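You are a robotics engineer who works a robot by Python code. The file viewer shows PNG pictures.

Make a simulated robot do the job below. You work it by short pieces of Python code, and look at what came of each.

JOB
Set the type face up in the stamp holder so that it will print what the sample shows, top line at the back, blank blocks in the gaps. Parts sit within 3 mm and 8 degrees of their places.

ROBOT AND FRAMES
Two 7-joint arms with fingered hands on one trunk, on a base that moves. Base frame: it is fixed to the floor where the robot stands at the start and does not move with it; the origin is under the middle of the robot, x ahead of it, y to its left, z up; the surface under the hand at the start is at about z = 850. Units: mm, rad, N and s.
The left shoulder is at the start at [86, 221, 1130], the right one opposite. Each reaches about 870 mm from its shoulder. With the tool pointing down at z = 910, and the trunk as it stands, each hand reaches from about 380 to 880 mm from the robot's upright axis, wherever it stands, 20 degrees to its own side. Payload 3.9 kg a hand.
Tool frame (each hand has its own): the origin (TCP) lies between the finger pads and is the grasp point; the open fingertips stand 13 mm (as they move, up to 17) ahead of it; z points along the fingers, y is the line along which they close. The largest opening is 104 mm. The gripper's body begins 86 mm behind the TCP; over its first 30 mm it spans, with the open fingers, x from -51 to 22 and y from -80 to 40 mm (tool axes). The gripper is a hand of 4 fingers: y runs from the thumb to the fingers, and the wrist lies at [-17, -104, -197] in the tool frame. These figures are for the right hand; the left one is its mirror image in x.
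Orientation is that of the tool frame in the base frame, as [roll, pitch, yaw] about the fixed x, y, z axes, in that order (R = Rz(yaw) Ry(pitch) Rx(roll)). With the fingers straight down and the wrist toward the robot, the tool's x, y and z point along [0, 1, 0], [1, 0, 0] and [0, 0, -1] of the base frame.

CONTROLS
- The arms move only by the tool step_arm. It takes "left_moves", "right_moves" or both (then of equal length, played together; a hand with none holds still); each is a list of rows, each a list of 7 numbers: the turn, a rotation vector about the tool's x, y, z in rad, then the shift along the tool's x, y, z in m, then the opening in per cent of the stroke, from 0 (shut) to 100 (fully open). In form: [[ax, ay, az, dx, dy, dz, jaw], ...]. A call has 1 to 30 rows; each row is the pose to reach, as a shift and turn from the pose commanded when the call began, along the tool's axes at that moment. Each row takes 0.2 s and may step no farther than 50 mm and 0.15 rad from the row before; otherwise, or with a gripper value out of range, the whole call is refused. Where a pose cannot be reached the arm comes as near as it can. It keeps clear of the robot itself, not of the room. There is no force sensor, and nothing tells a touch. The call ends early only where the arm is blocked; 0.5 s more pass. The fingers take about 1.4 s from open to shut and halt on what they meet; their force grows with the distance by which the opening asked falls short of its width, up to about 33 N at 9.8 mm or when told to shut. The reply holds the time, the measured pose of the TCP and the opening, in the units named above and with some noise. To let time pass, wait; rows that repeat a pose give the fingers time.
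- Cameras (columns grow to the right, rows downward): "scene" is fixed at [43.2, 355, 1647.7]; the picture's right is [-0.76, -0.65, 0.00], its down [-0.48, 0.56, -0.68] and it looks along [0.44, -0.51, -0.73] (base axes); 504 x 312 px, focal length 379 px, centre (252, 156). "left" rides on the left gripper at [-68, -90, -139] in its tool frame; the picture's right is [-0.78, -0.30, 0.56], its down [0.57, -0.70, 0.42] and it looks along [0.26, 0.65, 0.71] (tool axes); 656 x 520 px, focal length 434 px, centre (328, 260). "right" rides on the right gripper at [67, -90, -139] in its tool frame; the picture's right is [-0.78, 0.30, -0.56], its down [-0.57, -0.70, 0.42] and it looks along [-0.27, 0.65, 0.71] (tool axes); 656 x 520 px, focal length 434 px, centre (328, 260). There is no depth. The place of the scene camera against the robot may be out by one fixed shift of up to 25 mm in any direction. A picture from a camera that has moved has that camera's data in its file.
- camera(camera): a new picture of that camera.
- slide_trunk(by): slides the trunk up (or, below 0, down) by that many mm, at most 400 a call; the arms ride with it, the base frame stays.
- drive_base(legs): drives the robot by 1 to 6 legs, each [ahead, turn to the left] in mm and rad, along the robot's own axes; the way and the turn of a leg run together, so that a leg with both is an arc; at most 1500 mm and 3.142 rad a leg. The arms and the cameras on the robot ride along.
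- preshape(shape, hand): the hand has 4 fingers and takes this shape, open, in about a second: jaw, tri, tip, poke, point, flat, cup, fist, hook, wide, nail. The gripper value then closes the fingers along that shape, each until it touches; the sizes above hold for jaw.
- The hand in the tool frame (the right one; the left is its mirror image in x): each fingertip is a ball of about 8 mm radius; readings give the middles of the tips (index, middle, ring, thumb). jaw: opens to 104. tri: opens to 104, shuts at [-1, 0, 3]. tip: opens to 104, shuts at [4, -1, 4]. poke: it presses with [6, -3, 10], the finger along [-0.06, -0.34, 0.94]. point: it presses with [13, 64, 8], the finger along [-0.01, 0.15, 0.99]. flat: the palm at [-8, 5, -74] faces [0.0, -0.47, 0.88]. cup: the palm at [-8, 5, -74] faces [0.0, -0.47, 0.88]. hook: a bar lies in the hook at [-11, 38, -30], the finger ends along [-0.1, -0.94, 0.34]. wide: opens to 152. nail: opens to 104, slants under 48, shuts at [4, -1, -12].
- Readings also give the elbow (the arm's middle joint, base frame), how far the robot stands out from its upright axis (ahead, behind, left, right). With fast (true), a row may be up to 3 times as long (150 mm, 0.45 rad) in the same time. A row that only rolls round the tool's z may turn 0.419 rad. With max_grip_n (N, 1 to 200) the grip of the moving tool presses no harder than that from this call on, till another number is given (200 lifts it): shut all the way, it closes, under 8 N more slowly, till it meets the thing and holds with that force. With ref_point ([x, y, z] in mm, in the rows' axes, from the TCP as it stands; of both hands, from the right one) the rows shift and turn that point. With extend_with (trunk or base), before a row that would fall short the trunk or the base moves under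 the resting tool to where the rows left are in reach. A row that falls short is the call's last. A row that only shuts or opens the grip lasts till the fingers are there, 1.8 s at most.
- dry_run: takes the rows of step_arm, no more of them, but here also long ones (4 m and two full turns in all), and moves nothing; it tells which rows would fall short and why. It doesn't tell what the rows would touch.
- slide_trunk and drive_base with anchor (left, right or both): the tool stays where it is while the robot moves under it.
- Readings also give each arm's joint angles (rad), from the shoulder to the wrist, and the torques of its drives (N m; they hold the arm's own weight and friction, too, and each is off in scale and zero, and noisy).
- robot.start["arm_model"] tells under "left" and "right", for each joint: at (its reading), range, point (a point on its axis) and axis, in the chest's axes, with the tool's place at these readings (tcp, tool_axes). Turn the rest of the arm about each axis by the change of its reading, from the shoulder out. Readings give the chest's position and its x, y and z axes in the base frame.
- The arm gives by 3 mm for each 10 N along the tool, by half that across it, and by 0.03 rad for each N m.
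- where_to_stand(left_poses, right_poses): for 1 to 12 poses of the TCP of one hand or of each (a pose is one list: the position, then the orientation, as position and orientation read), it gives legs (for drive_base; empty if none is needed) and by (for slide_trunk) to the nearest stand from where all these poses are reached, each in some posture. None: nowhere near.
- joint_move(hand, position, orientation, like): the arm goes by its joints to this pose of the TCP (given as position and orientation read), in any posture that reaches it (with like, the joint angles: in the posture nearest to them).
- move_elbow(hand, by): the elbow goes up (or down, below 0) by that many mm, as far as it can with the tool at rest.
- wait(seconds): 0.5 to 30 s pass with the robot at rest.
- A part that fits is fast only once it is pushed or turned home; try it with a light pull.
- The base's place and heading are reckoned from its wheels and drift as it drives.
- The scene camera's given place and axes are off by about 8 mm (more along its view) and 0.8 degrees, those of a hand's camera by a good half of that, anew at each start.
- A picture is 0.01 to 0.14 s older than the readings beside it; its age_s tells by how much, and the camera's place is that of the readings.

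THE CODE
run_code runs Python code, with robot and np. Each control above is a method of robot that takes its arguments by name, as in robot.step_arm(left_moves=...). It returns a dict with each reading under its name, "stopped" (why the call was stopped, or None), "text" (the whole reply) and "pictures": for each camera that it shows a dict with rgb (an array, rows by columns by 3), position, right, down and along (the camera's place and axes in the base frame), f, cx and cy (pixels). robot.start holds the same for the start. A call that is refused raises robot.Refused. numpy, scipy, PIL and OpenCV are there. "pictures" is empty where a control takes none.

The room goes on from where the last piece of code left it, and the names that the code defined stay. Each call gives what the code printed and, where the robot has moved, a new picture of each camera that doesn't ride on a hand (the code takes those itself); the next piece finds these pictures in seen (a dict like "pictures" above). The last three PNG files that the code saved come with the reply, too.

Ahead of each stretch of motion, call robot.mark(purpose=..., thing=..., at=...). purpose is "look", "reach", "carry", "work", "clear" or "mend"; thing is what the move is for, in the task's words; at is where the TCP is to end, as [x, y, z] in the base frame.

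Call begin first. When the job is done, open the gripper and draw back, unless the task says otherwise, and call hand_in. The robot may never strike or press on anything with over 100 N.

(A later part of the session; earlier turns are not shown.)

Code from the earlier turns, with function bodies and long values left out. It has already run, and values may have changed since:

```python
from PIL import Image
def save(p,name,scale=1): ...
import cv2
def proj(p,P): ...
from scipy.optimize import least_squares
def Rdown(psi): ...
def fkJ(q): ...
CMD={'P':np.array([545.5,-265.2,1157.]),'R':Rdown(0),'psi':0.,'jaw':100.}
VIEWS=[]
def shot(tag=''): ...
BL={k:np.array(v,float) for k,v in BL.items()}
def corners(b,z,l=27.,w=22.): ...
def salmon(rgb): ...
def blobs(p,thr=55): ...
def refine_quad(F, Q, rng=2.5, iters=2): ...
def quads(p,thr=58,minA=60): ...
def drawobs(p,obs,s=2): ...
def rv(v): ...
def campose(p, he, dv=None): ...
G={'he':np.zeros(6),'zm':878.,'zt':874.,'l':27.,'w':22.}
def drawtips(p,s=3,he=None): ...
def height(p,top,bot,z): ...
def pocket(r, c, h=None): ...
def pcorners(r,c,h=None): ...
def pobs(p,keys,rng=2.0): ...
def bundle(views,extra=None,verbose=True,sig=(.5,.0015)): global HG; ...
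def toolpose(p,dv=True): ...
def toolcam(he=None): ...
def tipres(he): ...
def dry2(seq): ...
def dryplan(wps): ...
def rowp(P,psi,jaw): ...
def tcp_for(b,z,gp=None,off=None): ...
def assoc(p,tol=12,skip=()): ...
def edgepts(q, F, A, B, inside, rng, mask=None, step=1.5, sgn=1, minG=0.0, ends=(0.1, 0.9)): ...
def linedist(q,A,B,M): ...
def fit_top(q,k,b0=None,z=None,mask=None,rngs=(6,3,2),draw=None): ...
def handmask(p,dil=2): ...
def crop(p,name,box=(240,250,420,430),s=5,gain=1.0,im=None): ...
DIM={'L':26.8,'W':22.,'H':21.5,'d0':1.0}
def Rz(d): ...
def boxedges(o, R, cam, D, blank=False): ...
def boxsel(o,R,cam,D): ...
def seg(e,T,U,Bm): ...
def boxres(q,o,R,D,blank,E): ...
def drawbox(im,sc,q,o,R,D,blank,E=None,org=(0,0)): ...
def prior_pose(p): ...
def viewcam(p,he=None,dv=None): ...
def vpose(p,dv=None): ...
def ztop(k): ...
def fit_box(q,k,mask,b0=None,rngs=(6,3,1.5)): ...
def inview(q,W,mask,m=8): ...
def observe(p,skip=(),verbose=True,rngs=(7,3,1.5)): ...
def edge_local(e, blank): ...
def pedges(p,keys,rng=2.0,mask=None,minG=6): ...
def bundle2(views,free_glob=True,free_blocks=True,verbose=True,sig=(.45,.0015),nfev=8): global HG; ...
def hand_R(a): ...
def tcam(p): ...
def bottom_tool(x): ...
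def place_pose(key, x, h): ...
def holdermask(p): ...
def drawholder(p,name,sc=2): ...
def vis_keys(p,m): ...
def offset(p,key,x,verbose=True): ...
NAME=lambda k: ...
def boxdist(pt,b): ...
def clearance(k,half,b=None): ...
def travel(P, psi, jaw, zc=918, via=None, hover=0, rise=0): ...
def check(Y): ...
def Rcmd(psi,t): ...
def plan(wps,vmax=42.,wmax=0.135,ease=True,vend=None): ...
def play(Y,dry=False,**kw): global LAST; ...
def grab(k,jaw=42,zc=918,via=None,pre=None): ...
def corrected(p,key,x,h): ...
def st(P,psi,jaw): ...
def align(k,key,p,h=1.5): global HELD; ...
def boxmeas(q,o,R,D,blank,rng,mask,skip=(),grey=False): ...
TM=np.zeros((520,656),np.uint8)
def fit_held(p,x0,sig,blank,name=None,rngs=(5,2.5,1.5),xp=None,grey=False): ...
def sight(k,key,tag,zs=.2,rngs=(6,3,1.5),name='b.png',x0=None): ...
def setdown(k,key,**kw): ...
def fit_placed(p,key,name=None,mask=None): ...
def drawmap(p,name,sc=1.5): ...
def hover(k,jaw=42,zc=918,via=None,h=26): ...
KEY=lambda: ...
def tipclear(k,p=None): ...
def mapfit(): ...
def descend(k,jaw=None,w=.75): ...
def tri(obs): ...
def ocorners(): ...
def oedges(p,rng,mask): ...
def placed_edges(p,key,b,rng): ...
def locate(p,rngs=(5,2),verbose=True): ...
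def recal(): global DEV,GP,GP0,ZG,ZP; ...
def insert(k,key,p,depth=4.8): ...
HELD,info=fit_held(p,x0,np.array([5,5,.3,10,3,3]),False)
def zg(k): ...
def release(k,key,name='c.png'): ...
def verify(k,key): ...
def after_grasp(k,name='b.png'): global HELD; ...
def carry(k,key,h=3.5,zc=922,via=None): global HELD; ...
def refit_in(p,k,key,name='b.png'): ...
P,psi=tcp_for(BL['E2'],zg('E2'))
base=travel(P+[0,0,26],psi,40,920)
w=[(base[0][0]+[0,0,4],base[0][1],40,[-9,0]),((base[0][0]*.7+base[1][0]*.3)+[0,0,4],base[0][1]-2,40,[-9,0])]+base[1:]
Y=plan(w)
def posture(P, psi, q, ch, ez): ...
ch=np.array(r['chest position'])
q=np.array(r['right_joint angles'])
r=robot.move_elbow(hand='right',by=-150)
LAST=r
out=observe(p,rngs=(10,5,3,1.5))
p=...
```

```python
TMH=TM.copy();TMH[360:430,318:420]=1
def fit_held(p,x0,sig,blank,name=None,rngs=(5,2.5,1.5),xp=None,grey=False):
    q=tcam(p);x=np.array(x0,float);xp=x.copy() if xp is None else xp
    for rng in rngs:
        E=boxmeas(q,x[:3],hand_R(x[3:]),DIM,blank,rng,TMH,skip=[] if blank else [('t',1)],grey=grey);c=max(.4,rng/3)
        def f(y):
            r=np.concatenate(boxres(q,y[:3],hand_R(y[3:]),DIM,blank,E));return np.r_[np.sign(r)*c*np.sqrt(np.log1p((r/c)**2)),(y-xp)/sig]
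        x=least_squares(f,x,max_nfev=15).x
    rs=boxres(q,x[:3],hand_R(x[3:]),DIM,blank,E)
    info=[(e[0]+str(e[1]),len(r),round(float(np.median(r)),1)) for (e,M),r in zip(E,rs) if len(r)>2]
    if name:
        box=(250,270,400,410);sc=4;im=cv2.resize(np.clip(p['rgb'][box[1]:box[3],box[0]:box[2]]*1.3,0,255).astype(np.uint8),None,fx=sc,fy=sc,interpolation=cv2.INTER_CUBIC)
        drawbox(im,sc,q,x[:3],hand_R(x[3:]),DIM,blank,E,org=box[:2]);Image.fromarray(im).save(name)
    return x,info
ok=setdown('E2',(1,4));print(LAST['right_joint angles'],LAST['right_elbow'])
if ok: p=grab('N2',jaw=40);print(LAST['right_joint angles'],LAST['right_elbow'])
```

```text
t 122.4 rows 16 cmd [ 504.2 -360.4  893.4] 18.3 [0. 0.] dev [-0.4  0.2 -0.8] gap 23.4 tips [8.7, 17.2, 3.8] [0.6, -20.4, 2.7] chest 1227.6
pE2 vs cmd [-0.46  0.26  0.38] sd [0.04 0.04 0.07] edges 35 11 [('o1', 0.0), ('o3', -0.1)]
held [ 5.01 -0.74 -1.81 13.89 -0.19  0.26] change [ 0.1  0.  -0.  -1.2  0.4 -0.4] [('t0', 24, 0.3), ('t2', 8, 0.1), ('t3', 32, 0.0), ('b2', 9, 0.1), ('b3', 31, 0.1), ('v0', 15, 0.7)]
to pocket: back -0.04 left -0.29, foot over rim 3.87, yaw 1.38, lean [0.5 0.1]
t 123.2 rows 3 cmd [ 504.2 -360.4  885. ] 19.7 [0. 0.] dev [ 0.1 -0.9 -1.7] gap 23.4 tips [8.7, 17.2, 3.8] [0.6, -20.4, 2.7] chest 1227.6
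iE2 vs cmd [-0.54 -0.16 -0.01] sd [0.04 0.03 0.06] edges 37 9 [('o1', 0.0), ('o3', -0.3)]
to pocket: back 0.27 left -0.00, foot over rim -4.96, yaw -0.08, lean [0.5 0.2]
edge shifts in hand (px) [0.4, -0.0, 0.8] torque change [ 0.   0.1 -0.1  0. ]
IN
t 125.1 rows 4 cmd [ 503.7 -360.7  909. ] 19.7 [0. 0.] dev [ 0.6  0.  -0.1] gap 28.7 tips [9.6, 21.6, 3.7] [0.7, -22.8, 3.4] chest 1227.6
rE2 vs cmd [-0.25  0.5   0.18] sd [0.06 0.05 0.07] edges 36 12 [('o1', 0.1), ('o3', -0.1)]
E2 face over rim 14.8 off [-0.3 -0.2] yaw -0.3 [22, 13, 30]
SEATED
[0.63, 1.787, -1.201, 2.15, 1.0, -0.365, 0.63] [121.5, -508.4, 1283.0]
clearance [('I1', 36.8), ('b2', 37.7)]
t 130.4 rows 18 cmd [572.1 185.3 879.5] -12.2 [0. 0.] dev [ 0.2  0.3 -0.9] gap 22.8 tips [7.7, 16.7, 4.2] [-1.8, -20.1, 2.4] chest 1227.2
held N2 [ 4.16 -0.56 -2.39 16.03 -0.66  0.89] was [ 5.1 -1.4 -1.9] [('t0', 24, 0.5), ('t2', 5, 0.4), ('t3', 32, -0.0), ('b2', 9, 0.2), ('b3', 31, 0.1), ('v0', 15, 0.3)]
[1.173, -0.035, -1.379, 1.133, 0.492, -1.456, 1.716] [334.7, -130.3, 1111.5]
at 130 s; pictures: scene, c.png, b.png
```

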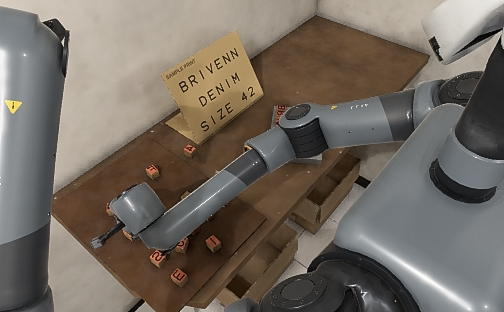

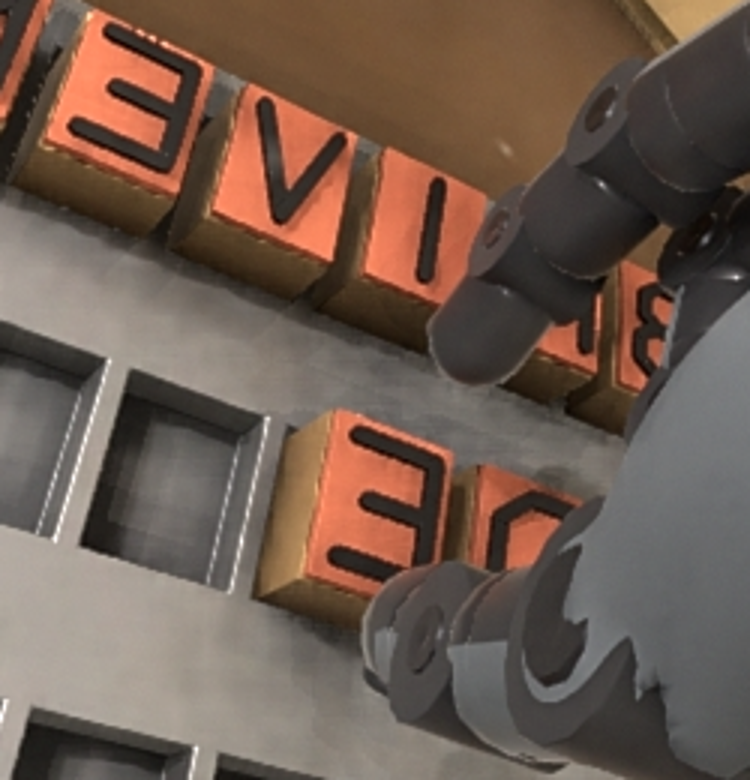

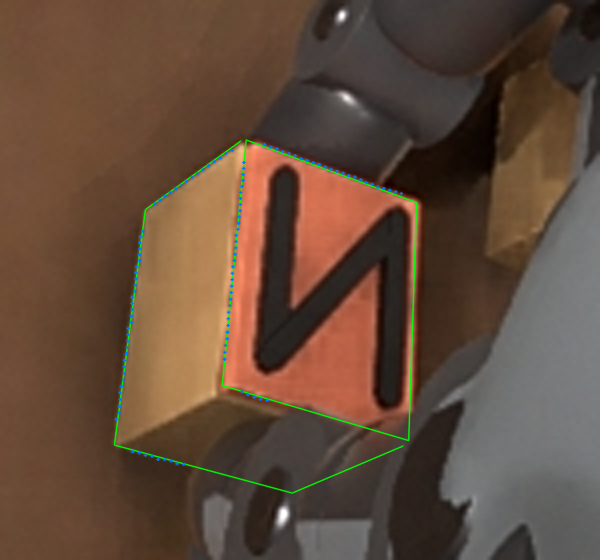

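```python
ok=setdown('N2',(1,3));print(LAST['right_joint angles'],LAST['right_elbow'])
if ok: p=grab('I2',jaw=40);print(LAST['right_joint angles'],LAST['right_elbow'])
```

```text
t 134.3 rows 17 cmd [ 489.3 -337.6  892.8] 18.8 [0. 0.] dev [-0.4  0.4 -0.2] gap 22.9 tips [7.7, 16.7, 4.2] [0.1, -19.4, 2.8] chest 1227.7
pN2 vs cmd [-0.28  0.45  0.3 ] sd [0.04 0.03 0.07] edges 36 11 [('o1', 0.2), ('o3', 0.0)]
held [ 4.76 -0.59 -2.45 13.56 -0.11  0.44] change [ 0.1  0.1 -0.1 -1.   0.5 -0.4] [('t0', 24, 0.4), ('t2', 7, 0.2), ('t3', 32, -0.0), ('b2', 9, 0.2), ('b3', 31, 0.1), ('v0', 15, 0.7)]
to pocket: back -0.38 left -0.41, foot over rim 3.83, yaw 1.27, lean [ 0.7 -0.1]
t 135.3 rows 3 cmd [ 489.2 -337.8  884.4] 20.1 [0. 0.] dev [-0.7 -0.6  0.5] gap 22.9 tips [7.7, 16.7, 4.2] [0.1, -19.4, 2.8] chest 1227.7
iN2 vs cmd [-0.18 -0.32  0.07] sd [0.04 0.03 0.06] edges 36 9 [('o1', 0.1), ('o3', -0.2)]
to pocket: back 0.24 left 0.36, foot over rim -4.85, yaw -0.05, lean [ 0.7 -0.1]
edge shifts in hand (px) [0.7, -0.0, 0.4] torque change [ 0.4  0.2 -0.2 -0. ]
IN
t 137.4 rows 4 cmd [ 488.7 -338.1  908.4] 20.1 [0. 0.] dev [-1.5  0.1  0.1] gap 28.6 tips [9.2, 21.4, 4.7] [-0.2, -24.3, 2.4] chest 1227.6
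rN2 vs cmd [-0.83  1.06  0.22] sd [0.05 0.05 0.08] edges 35 9 [('o1', 0.1), ('o3', 0.1)]
N2 face over rim 14.3 off [-0.3 -0.3] yaw 0.1 [22, 12, 30]
SEATED
[0.599, 1.806, -1.197, 2.224, 0.846, -0.375, 0.78] [117.8, -506.1, 1286.9]
clearance [('P', 26.5), ('2', 81.9)]
t 142.1 rows 15 cmd [406.9  80.6 879.5] -19.2 [0. 0.] dev [-0.2  1.  -1.1] gap 22.4 tips [7.9, 17.6, 4.1] [-0.7, -20.6, 1.5] chest 1227.7
gI2 vs cmd [-0.95  0.19 -0.07] [ 0.08  0.01 -0.07] vs tcp [-0.8 -0.8  1. ] vs cam [-0.6  0.1 -0.7] sd [0.12 0.07 0.17]
held I2 [ 4.31 -1.07 -2.07 15.86 -0.67  0.95] was [ 5.1 -0.6 -1.6] [('t0', 24, 0.4), ('t2', 6, 0.4), ('t3', 32, -0.0), ('b2', 9, 0.3), ('b3', 31, 0.1), ('v0', 15, 0.2)]
[0.829, 0.295, -1.443, 1.965, 0.246, -1.941, 1.986] [300.1, -251.9, 1039.5]
at 142 s; pictures: scene, c.png, b.png
```

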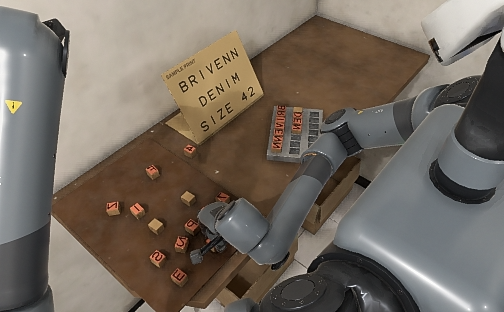

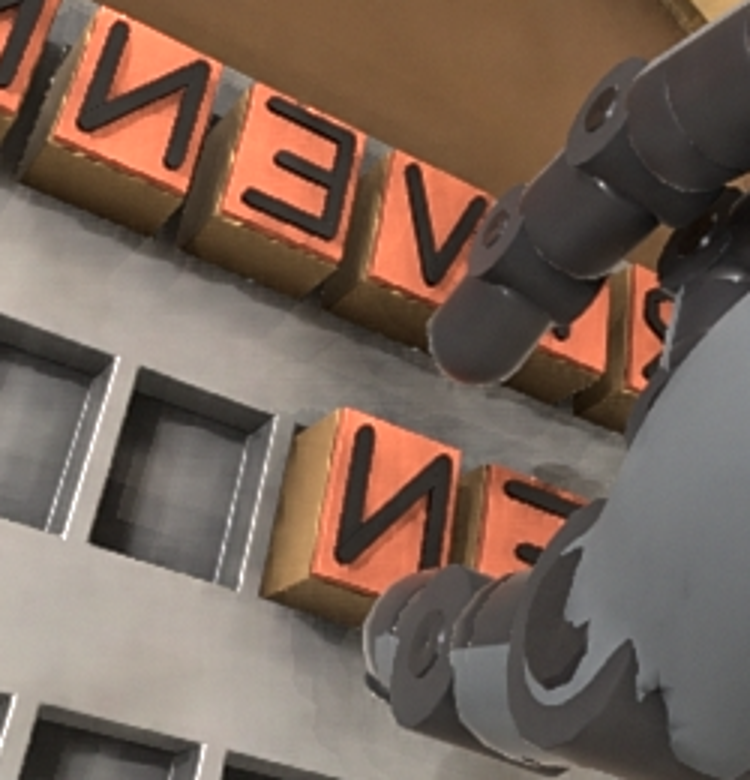

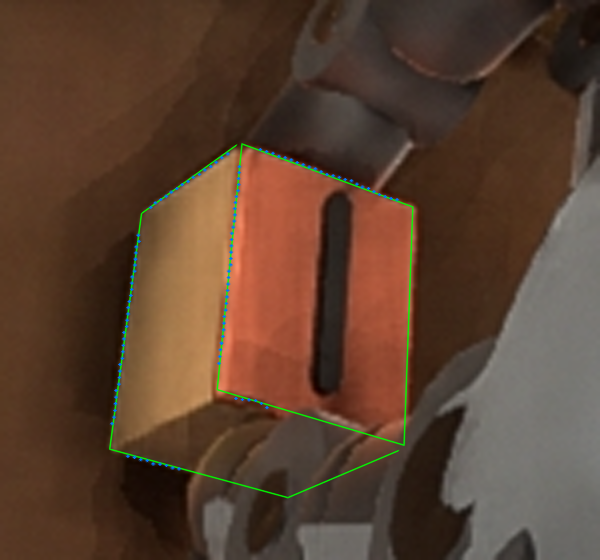

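```python
ok=setdown('I2',(1,2));print(LAST['right_joint angles'],LAST['right_elbow'])
if ok: p=grab('M',jaw=40);print(LAST['right_joint angles'],LAST['right_elbow'])
```

```text
t 145.3 rows 14 cmd [ 475.  -315.1  893.1] 19.0 [0. 0.] dev [-0.9  0.6 -2.9] gap 22.3 tips [7.9, 17.6, 4.1] [1.0, -20.8, 3.5] chest 1230.0
pI2 vs cmd [-0.63 -0.32 -0.69] sd [0.04 0.04 0.08] edges 31 8 [('o0', 0.1), ('o1', 0.2)]
held [ 4.94 -1.2  -2.12 13.79 -0.31  0.77] change [ 0.1 -0.  -0.1 -0.6  0.4 -0.2] [('t0', 24, 0.3), ('t2', 8, 0.1), ('t3', 32, 0.0), ('b2', 11, 0.1), ('b3', 31, 0.1), ('v0', 15, 0.5)]
to pocket: back 0.50 left 0.12, foot over rim 2.81, yaw 0.81, lean [0.9 0.3]
t 146.4 rows 3 cmd [ 475.2 -314.5  885.1] 19.8 [0. 0.] dev [-1.4  0.5 -0.1] gap 22.2 tips [7.9, 17.6, 4.1] [1.0, -20.8, 3.5] chest 1230.0
iI2 vs cmd [-0.44  0.14  0.48] sd [0.05 0.04 0.09] edges 31 6 [('o1', 0.2)]
to pocket: back -0.33 left -0.49, foot over rim -4.05, yaw -0.19, lean [0.9 0.4]
edge shifts in hand (px) [0.3, 0.1, 0.7] torque change [ 0.1  0.1 -0.4 -0.6]
IN
t 148.2 rows 4 cmd [ 474.7 -314.9  909.1] 19.8 [0. 0.] dev [-0.8  0.9  0.1] gap 31.0 tips [9.5, 22.0, 3.6] [0.0, -24.6, 3.6] chest 1230.0
rI2 vs cmd [-0.99  0.62 -0.26] sd [0.06 0.05 0.11] edges 31 6 [('o1', 0.1)]
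I2 face over rim 14.8 off [0.2 0.1] yaw -0.6 [22, 12, 30]
SEATED
[0.522, 1.801, -1.155, 2.281, 0.668, -0.403, 0.941] [114.2, -508.7, 1287.5]
clearance [('b3', 26.3), ('P', 39.8)]
t 152.7 rows 13 cmd [476.3  30.  879.5] -18.7 [0. 0.] dev [ 0.2 -0.9 -0.4] gap 22.3 tips [7.9, 16.1, 3.5] [-1.0, -20.9, 2.1] chest 1228.8
gM vs cmd [ 0.2   0.02 -0.41] [ 0.16 -0.02  0.12] vs tcp [-0.   0.9  0. ] vs cam [-0.2 -0.1 -0.9] sd [0.07 0.04 0.14]
held M [ 4.   -2.01 -2.35 16.1  -0.73  1.13] was [ 4.9 -1.7 -1.9] [('t0', 24, 0.2), ('t2', 3, 0.6), ('t3', 33, 0.1), ('b2', 8, 0.2), ('b3', 31, -0.0), ('v0', 15, 0.3)]
[0.871, 0.482, -1.374, 1.951, 0.312, -1.761, 1.881] [308.7, -300.6, 1069.8]
at 153 s; pictures: scene, c.png, b.png
```

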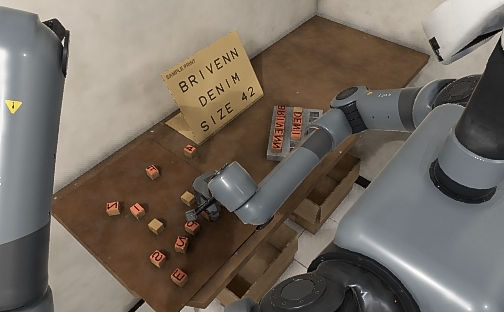

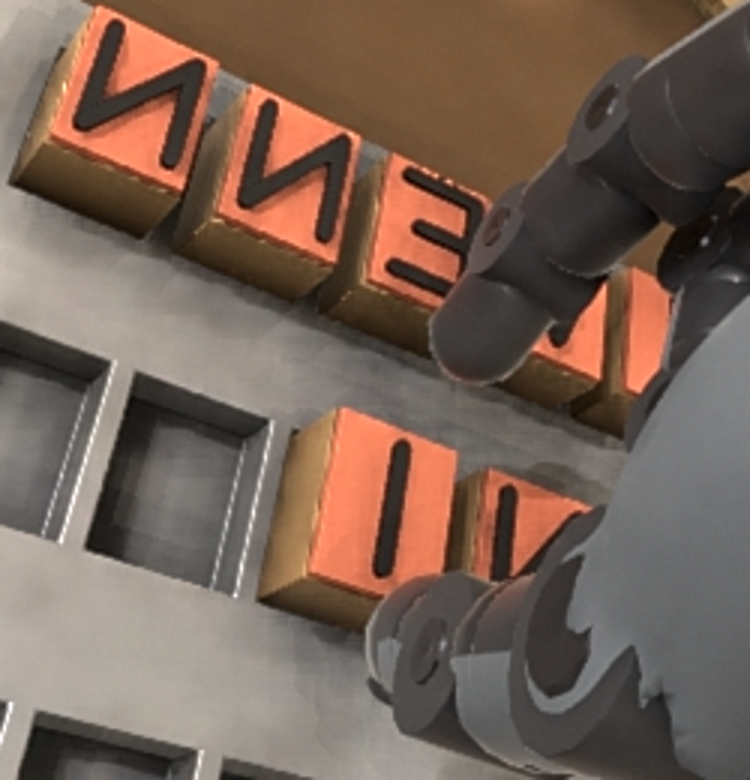

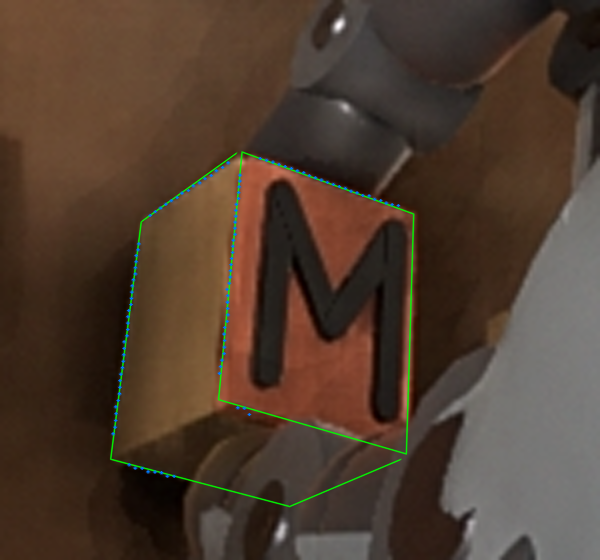

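```python
def insert(k,key,p,depth=4.7):
    P,psi=corrected(p,key,HELD,-depth)
    if p['tag'][0]=='p':
        d=vpose(p)[0]-p['Pc'];P=P+d-(np.array([-.05,-.08,.1])+[.5,.1,.2]*d)
    top=min(depth+1.8,CMD['P'][2]-P[2])
    play(np.array([st(P+[0,0,top],psi,0),st(P+[0,0,depth*.55],psi,0),st(P,psi,0)]))
    return verify(k,key)
ok=setdown('M',(1,1));print(LAST['right_joint angles'],LAST['right_elbow'])
if ok: p=grab('b3',jaw=40);print(LAST['right_joint angles'],LAST['right_elbow'])
```

```text
t 155.7 rows 12 cmd [ 461.  -291.9  892.8] 18.8 [0. 0.] dev [ 0.1  0.5 -0.4] gap 22.3 tips [7.9, 16.1, 3.5] [-0.6, -22.4, 2.9] chest 1228.5
pM vs cmd [-0.07 -0.01 -0.46] sd [0.08 0.05 0.14] edges 24 5 [('o1', 0.2), ('o3', -0.1)]
held [ 4.64 -2.04 -2.37 13.96 -0.33  0.58] change [ 0.1  0.1 -0.  -0.6  0.4 -0.5] [('t0', 24, 0.2), ('t2', 6, 0.1), ('t3', 32, 0.0), ('b2', 10, -0.0), ('b3', 31, 0.1), ('v0', 15, 0.7)]
to pocket: back -0.38 left 0.08, foot over rim 3.03, yaw 0.55, lean [0.7 0. ]
t 156.6 rows 3 cmd [ 460.7 -292.   884.6] 19.3 [0. 0.] dev [-1.5  0.1 -0.8] gap 22.3 tips [7.9, 16.1, 3.5] [-0.6, -22.4, 2.9] chest 1228.5
iM vs cmd [-0.31 -0.34 -0.03] sd [0.07 0.05 0.13] edges 25 3 [('o1', -0.0), ('o3', -0.0)]
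to pocket: back 0.32 left 0.24, foot over rim -4.78, yaw 0.04, lean [0.6 0.5]
edge shifts in hand (px) [0.2, 0.0, 0.8] torque change [-0.1  0.1 -0.1 -0. ]
IN
t 158.4 rows 4 cmd [ 460.2 -292.3  908.6] 19.3 [0. 0.] dev [-0.3  0.9 -0.4] gap 30.4 tips [9.4, 22.7, 4.2] [0.3, -23.5, 3.6] chest 1228.5
rM vs cmd [-0.35  0.98  0.34] sd [0.09 0.06 0.16] edges 24 3 [('o1', 0.1), ('o3', 0.0)]
M face over rim 14.4 off [-0.3 -0.3] yaw 0.1 [22, 11, 30]
SEATED
[0.483, 1.801, -1.136, 2.344, 0.539, -0.452, 1.068] [112.9, -507.3, 1280.6]
clearance [('P', 91.3), ('7', 46.3)]
t 162.7 rows 13 cmd [545.2  31.8 879.5] -7.3 [0. 0.] dev [-0.  -0.2 -1.4] gap 21.5 tips [8.5, 15.2, 4.1] [-1.9, -21.7, 2.8] chest 1227.3
gb3 vs cmd [-0.52  0.32 -0.57] [-0.14  0.25 -0.03] vs tcp [-0.5  0.5  0.8] vs cam [ 0.6  0.  -0.2] sd [0.1  0.06 0.23]
held b3 [ 3.9  -2.51 -2.29 16.59 -0.86 -1.09] was [ 4.7 -1.  -2.1] [('t0', 24, -0.1), ('t1', 20, -0.1), ('t3', 34, 0.1), ('b2', 9, -0.3), ('b3', 32, -0.1), ('v0', 15, 0.1)]
[0.941, 0.513, -1.332, 1.798, 0.37, -1.499, 1.634] [326.7, -302.8, 1089.8]
at 163 s; pictures: scene, c.png, b.png
```

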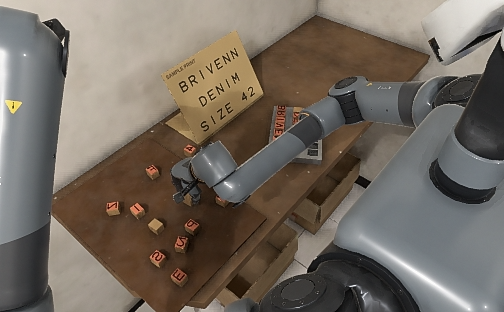

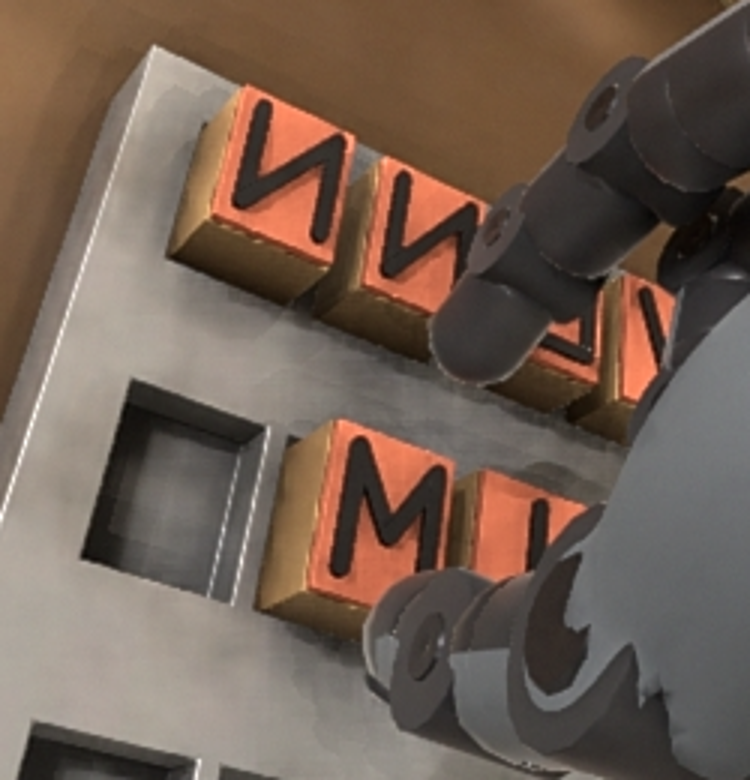

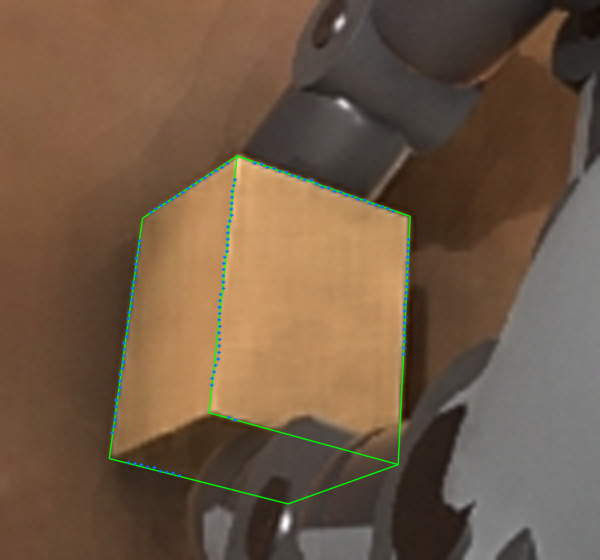

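```python
ok=setdown('b3',(1,0));print(LAST['right_joint angles'],LAST['right_elbow'])
if ok:
    p,out=hover('S',jaw=40)
    for k,b in out.items(): BL[k]=b
    mapfit();tipclear('S');drawmap(p,'a.png',1.2)
```

```text
t 165.5 rows 12 cmd [ 445.9 -269.6  892.9] 18.3 [0. 0.] dev [-0.9 -0.  -1.1] gap 21.0 tips [8.5, 15.2, 4.1] [-0.5, -21.8, 3.0] chest 1227.1
pb3 vs cmd [-0.29 -0.45 -0.94] sd [0.11 0.09 0.15] edges 20 2 [('o0', 0.1), ('o1', 0.0), ('o3', 0.1)]
held [ 4.02 -2.16 -2.18 14.81  0.83 -0.42] change [-0.4  0.4  0.1 -0.3  1.7  0.7] [('t0', 24, -0.1), ('t1', 20, -0.4), ('t2', 3, -0.1), ('t3', 33, -0.0), ('b2', 10, -0.5), ('b3', 32, -0.1), ('v0', 15, 0.1)]
to pocket: back 0.27 left 0.57, foot over rim 2.39, yaw 0.05, lean [-0.4 -0.8]
t 166.6 rows 3 cmd [ 445.7 -269.3  885. ] 18.3 [0. 0.] dev [-0.8  1.1  0. ] gap 20.9 tips [8.5, 15.2, 4.1] [-0.5, -21.8, 3.0] chest 1227.1
ib3 vs cmd [ 0.04 -0.   -0.13] sd [0.12 0.09 0.15] edges 19 0 [('o0', 0.0), ('o1', 0.0), ('o3', 0.2)]
to pocket: back -0.27 left 0.03, foot over rim -4.74, yaw 0.08, lean [-0.4 -0.7]
edge shifts in hand (px) [-0.2, -0.3, -0.0] torque change [ 0.2 -0.6  0.   0.2]
IN
t 168.6 rows 4 cmd [ 445.2 -269.6  909. ] 18.3 [0. 0.] dev [0.3 0.4 0.5] gap 29.4 tips [9.3, 22.3, 3.8] [0.6, -24.7, 2.7] chest 1227.1
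rb3 vs cmd [-0.2   0.24  0.77] sd [0.11 0.09 0.17] edges 19 3 [('o0', 0.0), ('o1', 0.1), ('o3', 0.1)]
b3 face over rim 14.3 off [0.3 0. ] yaw -1.3 [22, 17, 14, 31]
SEATED
[0.45, 1.798, -1.121, 2.41, 0.442, -0.515, 1.175] [113.2, -510.8, 1277.4]
clearance [('b2', 49.7), ('E3', 25.6)]
t 171.8 rows 14 cmd [472.8 185.9 905.5] -10.0 [0. 0.] dev [-0.2  0.4 -0.1] gap 40.2 tips [9.1, 27.4, 5.0] [0.6, -28.8, 2.7] chest 1227.1
hS {'Z': ([-0.5, 0.2, 0.1], 6), 'S': ([0.7, -0.2, 2.9], 5), '7': ([0.2, 1.0, 1.7], 4)}
hS vs cmd [-0.56  0.27  0.7 ] [-0.11  0.12  0.06] vs tcp [-0.4 -0.1  0.8] vs cam [ 0.6 -0.2  0.2] sd [0.25 0.24 0.23]
tip middles to [('b2', 47.9, 'own', 15.6), ('E3', 27.0, 'own', 14.1)]
at 172 s; pictures: scene, b.png, c.png, a.png
```

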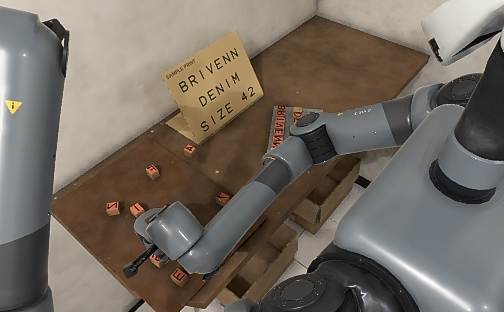

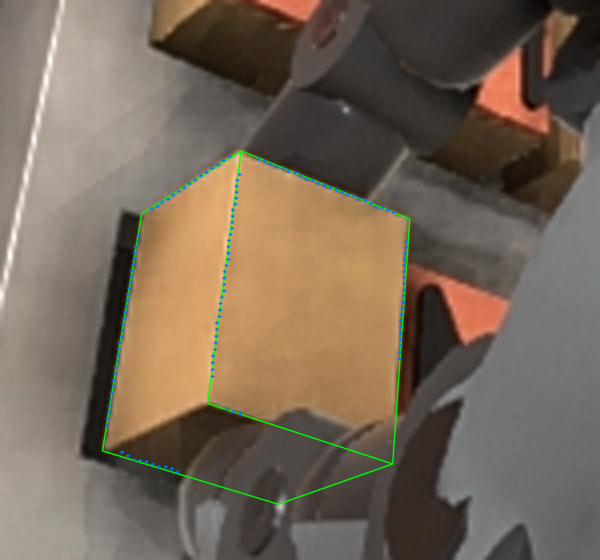

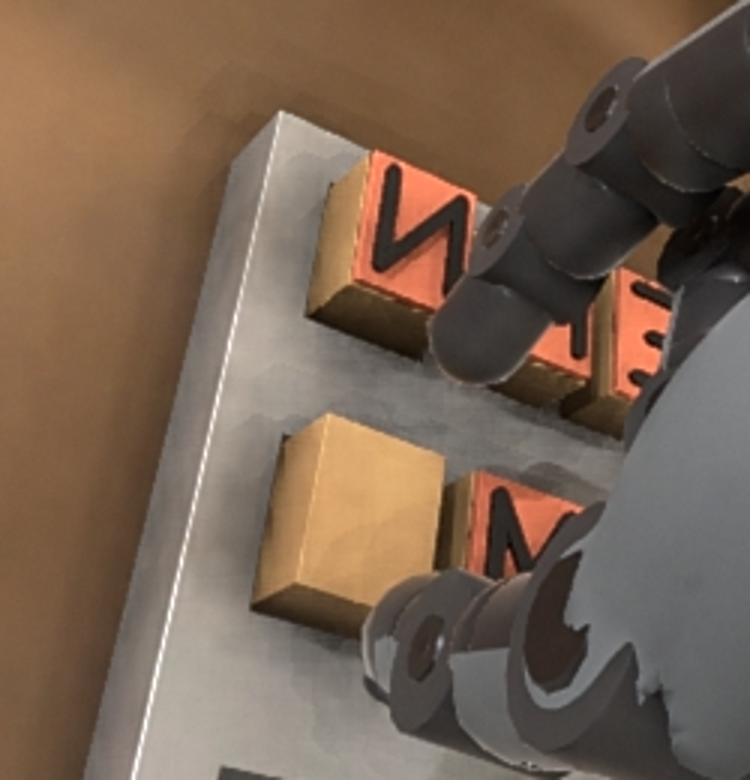

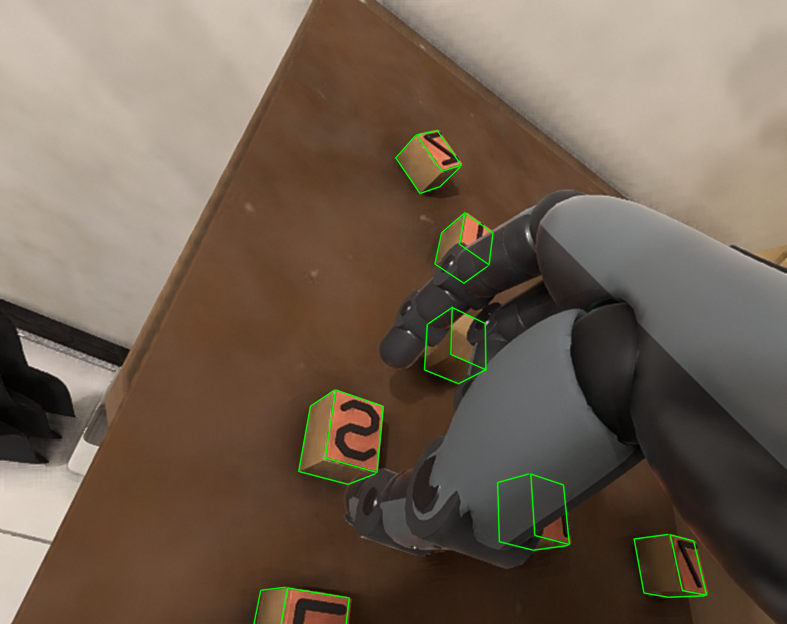

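```python
def face(p,b,z,s=10):
    q=viewcam(p);U,Vv=np.meshgrid(15-(np.arange(30*s)+.5)/s,13-(np.arange(26*s)+.5)/s,indexing='ij')
    W=np.stack([U,Vv,np.zeros_like(U)],-1)@Rz(b[2]).T+np.r_[b[:2],z];uv=(proj(q,W)-.5).astype(np.float32)
    return cv2.remap(p['rgb'],uv[...,0],uv[...,1],cv2.INTER_CUBIC)
V={v['tag']:v for v in VIEWS}
fs=[face(V['hS'],BL['S'],G['zm']+.6),face(V['gb1'],BL['S'],G['zm']+.6),face(V['hE1'],BL['Z'],G['zm']+.6),face(V['gb1'],BL['2'],G['zm']+.6),face(V['w1'],BL['4'],G['zt']+.6)]
Image.fromarray(np.vstack([np.hstack(fs),np.hstack([f[::-1,::-1] for f in fs])])).save('a.png')
```

```text
at 172 s; pictures: a.png
```

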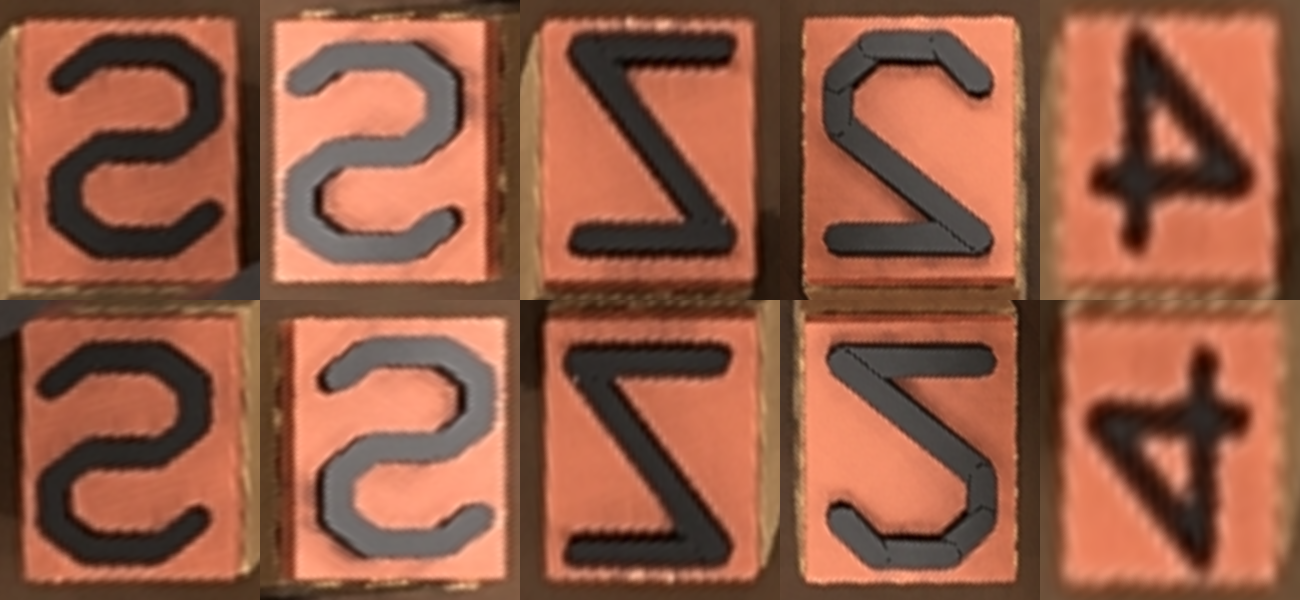

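```python
p=descend('S')
if p['good']:
    ok=setdown('S',(2,6));print(LAST['right_joint angles'],LAST['right_elbow']);save(VIEWS[-1],'a.png',1.2)
```

```text
t 174.2 rows 4 cmd [474.  185.4 879. ] -7.2 [0. 0.] dev [-0.   0.4 -0.9] gap 20.1 tips [8.3, 16.3, 4.4] [-2.4, -21.0, 3.0] chest 1227.1
gS vs cmd [-0.3   0.42  0.11] [-0.2   0.09 -0.15] vs tcp [-0.3  0.1  1. ] vs cam [-0.2  0.7 -0.9] sd [0.12 0.16 0.18]
held S [ 4.17 -1.53 -2.36 16.84 -0.58  0.39] was [ 4.7 -1.6 -2. ] [('t0', 24, 0.3), ('t2', 4, 0.3), ('t3', 33, -0.0), ('b3', 32, 0.1), ('v0', 15, 0.5)]
t 178.5 rows 19 cmd [ 492.9 -432.5  892.8] 18.0 [0. 0.] dev [-1.3 -0.5 -1.7] gap 17.9 tips [8.8, 15.3, 5.0] [-1.6, -20.3, 3.3] chest 1226.4
pS vs cmd [ 0.13 -0.25 -0.65] sd [0.08 0.05 0.16] edges 14 17 [('o1', -0.1), ('o2', -0.2)]
held [ 4.82 -1.83 -2.39 15.17 -0.32  1.29] change [ 0.1 -0.2 -0.  -0.2  0.3  0.9] [('t0', 24, 0.2), ('t2', 6, 0.1), ('t3', 32, -0.0), ('b2', 10, -0.0), ('b3', 31, 0.1), ('v0', 15, 0.6)]
to pocket: back 0.40 left 0.49, foot over rim 2.83, yaw 0.47, lean [1.5 0.4]
t 179.3 rows 3 cmd [ 493.1 -432.   884.7] 18.5 [0. 0.] dev [-0.4 -0.7  0.2] gap 17.9 tips [8.8, 15.3, 5.0] [-1.6, -20.3, 3.3] chest 1226.4
iS vs cmd [ 0.09 -0.63 -0.05] sd [0.08 0.04 0.15] edges 15 28 [('o1', -0.2), ('o2', -0.2)]
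to pocket: back 0.26 left 0.48, foot over rim -4.72, yaw -0.27, lean [1.5 0.4]
edge shifts in hand (px) [0.2, -0.1, 0.6] torque change [ 0.2  1.  -0.2  0.6]
IN
t 181.4 rows 4 cmd [ 492.6 -432.3  908.7] 18.5 [0. 0.] dev [-0.7  0.   0.7] gap 29.7 tips [9.3, 21.7, 3.2] [-0.2, -23.0, 2.6] chest 1226.3
rS vs cmd [-0.21  0.28  0.21] sd [0.08 0.06 0.16] edges 14 32 [('o1', -0.1), ('o2', -0.1)]
S face over rim 14.3 off [-0.3 -0.2] yaw 0.3 [22, 12, 30]
SEATED
[0.515, 1.874, -1.082, 2.059, 1.464, -0.297, 0.182] [106.1, -505.3, 1302.0]
at 181 s; pictures: scene, b.png, c.png, a.png
```

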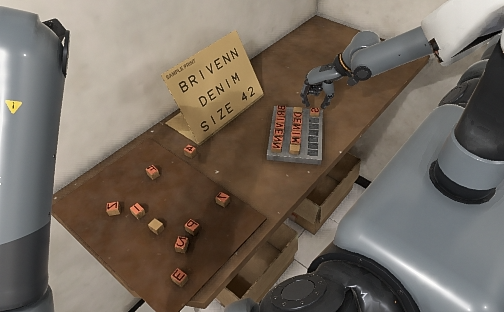

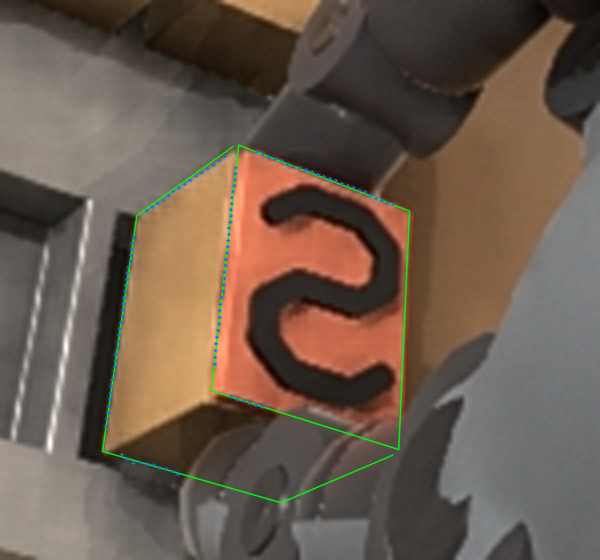

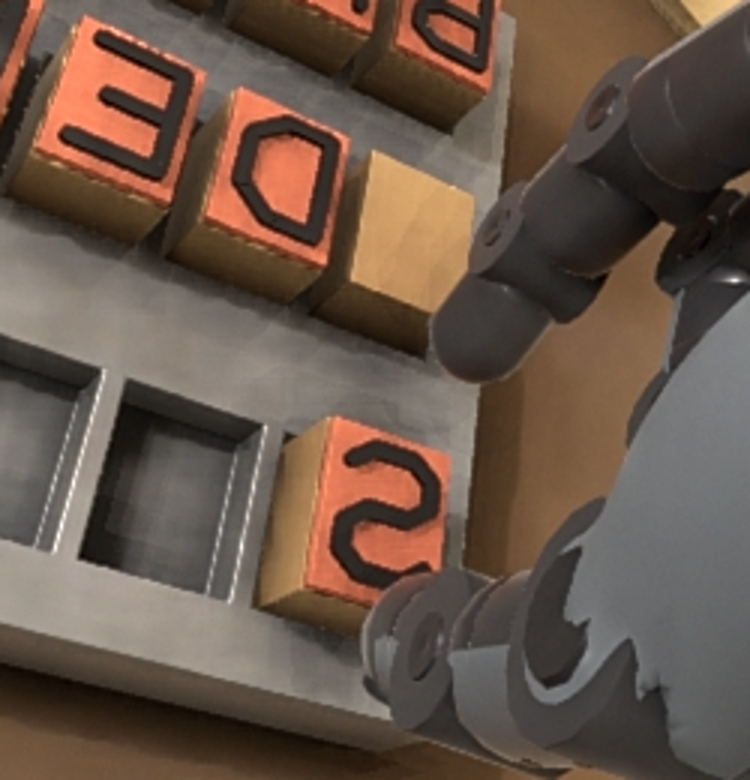

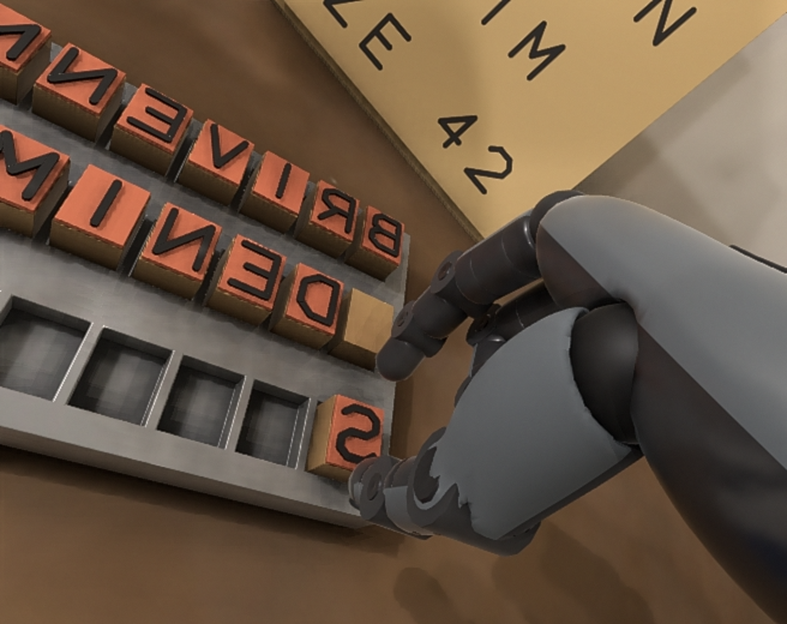

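```python
def insert(k,key,p,depth=4.7):
    P,psi=corrected(p,key,HELD,-depth)
    if p['tag'][0]=='p':
        d=vpose(p)[0]-p['Pc'];P=P+d-(np.array([-.03,-.2,.1])+[.5,.25,.2]*d)
    top=min(depth+1.8,CMD['P'][2]-P[2])
    play(np.array([st(P+[0,0,top],psi,0),st(P+[0,0,depth*.55],psi,0),st(P,psi,0)]))
    return verify(k,key)
p=grab('I1',jaw=40)
if p['good']:
    ok=setdown('I1',(2,5));print(LAST['right_joint angles'],LAST['right_elbow'])
```

```text
clearance [('Z', 28.5), ('b2', 26.2)]
t 186.9 rows 19 cmd [610.1 137.4 879.5] -15.7 [0. 0.] dev [-0.  -0.2 -0.7] gap 23.6 tips [7.9, 17.6, 3.9] [-1.4, -20.0, 2.1] chest 1229.3
gI1 vs cmd [-0.1  -0.16  0.39] [0.04 0.22 0.08] vs tcp [-0.1  0.1  1.1] vs cam [ 0.6  0.  -0.1] sd [0.26 0.14 0.37]
held I1 [ 4.48 -0.26 -1.63 15.43 -0.42  1.02] was [ 5.1 -1.5 -1.1] [('t0', 24, 0.7), ('t2', 6, 0.2), ('t3', 32, 0.0), ('b2', 10, 0.4), ('b3', 31, 0.1), ('v0', 15, 0.3)]
t 191.0 rows 18 cmd [ 477.3 -410.5  893.6] 19.4 [0. 0.] dev [-0.8  0.2  0.7] gap 23.4 tips [7.9, 17.6, 3.9] [-1.4, -20.0, 2.1] chest 1229.0
pI1 vs cmd [ 0.89 -0.2   0.16] sd [0.08 0.04 0.15] edges 17 30 [('o2', 0.1), ('o3', -0.6)]
held [ 4.62 -0.28 -1.69 15.18 -0.3   1.44] change [-0.4  0.1 -0.1  1.2  0.1  0.4] [('t0', 24, 0.4), ('t2', 6, 0.2), ('t3', 32, -0.0), ('b2', 10, 0.2), ('b3', 31, 0.1), ('v0', 15, 0.5)]
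to pocket: back -0.61 left 1.49, foot over rim 3.67, yaw -1.09, lean [1.5 0.4]
t 191.7 rows 2 cmd [ 475.9 -409.7  891.9] 18.3 [0. 0.] dev [-1.   1.5  0.5] gap 23.4 tips [7.9, 17.6, 3.9] [-1.4, -20.0, 2.1] chest 1229.0
aI1 vs cmd [0.71 0.85 0.52] sd [0.08 0.05 0.15] edges 15 31 [('o2', -0.0), ('o3', -0.5)]
held [ 4.7  -0.34 -1.77 14.92 -0.34  1.58] change [ 0.1 -0.1 -0.1 -0.3 -0.   0.1] [('t0', 24, 0.5), ('t2', 7, 0.2), ('t3', 32, -0.0), ('b2', 10, 0.2), ('b3', 31, 0.1), ('v0', 15, 0.5)]
to pocket: back -0.31 left -1.04, foot over rim 2.43, yaw 0.15, lean [1.7 0.5]
t 192.7 rows 3 cmd [ 476.2 -410.7  884.8] 18.5 [0. 0.] dev [-0.4 -1.9 -0.1] gap 23.3 tips [7.9, 17.6, 3.9] [0.5, -19.8, 1.8] chest 1229.0
iI1 vs cmd [ 0.63 -0.1   0.36] sd [0.09 0.04 0.16] edges 14 30 [('o2', -0.1)]
to pocket: back 0.57 left 0.77, foot over rim -4.86, yaw 0.20, lean [1.7 0.5]
edge shifts in hand (px) [1.7, 1.2, -0.9] torque change [-0.9  0.2 -0.5 -0.5]
NOT SURE
[0.403, 1.852, -1.098, 2.1, 1.018, -0.211, 0.571] [101.8, -504.9, 1293.4]
at 193 s; pictures: scene, b.png, a.png
```

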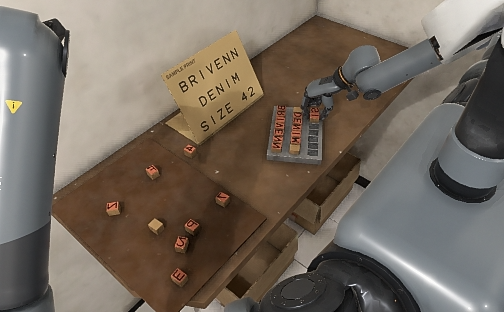

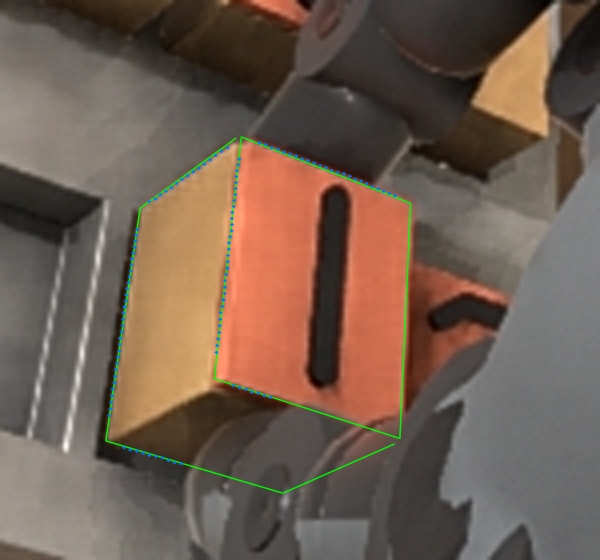

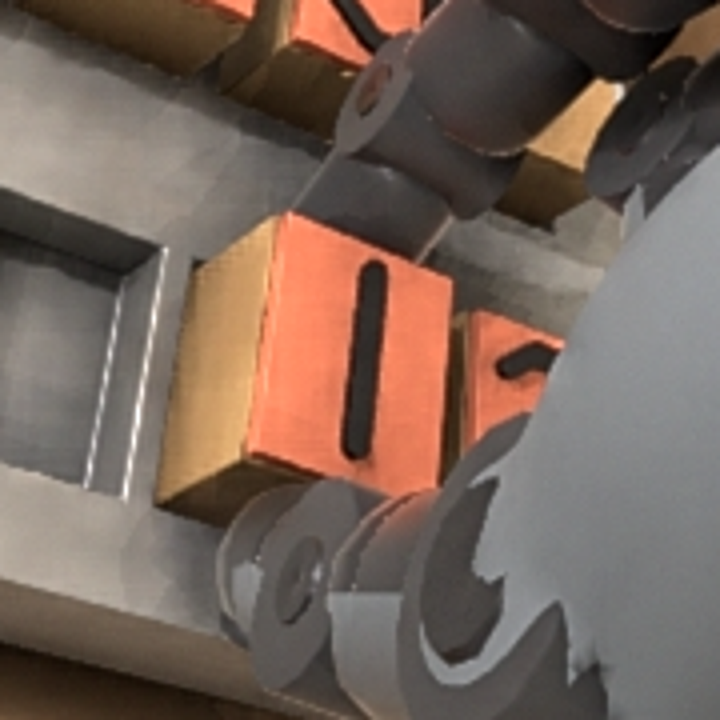

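```python
x,e=refit_in(VIEWS[-1],'I1',(2,5))
if e[2]>3 and np.abs(x[4:]).max()<5: ok=release('I1',(2,5))
```

```text
refit [ 5.57 -0.29 -2.65 13.26 -2.05  1.4 ] change [ 0.9  0.  -0.9 -1.7 -1.7 -0.2]
to pocket: back 0.25 left 0.57, foot over rim -3.97, yaw 1.87, lean [1.6 2.2]
t 194.7 rows 4 cmd [ 475.7 -411.   908.8] 18.5 [0. 0.] dev [-0.4 -1.  -0.1] gap 29.8 tips [8.8, 22.2, 3.8] [0.2, -23.2, 3.5] chest 1229.0
rI1 vs cmd [ 0.13 -0.53  0.33] sd [0.09 0.06 0.17] edges 15 34 [('o2', -0.1), ('o3', -0.3)]
I1 face over rim 14.5 off [-0.4 -0.4] yaw 0.1 [22, 13, 30]
SEATED
at 195 s; pictures: scene, b.png, c.png
```

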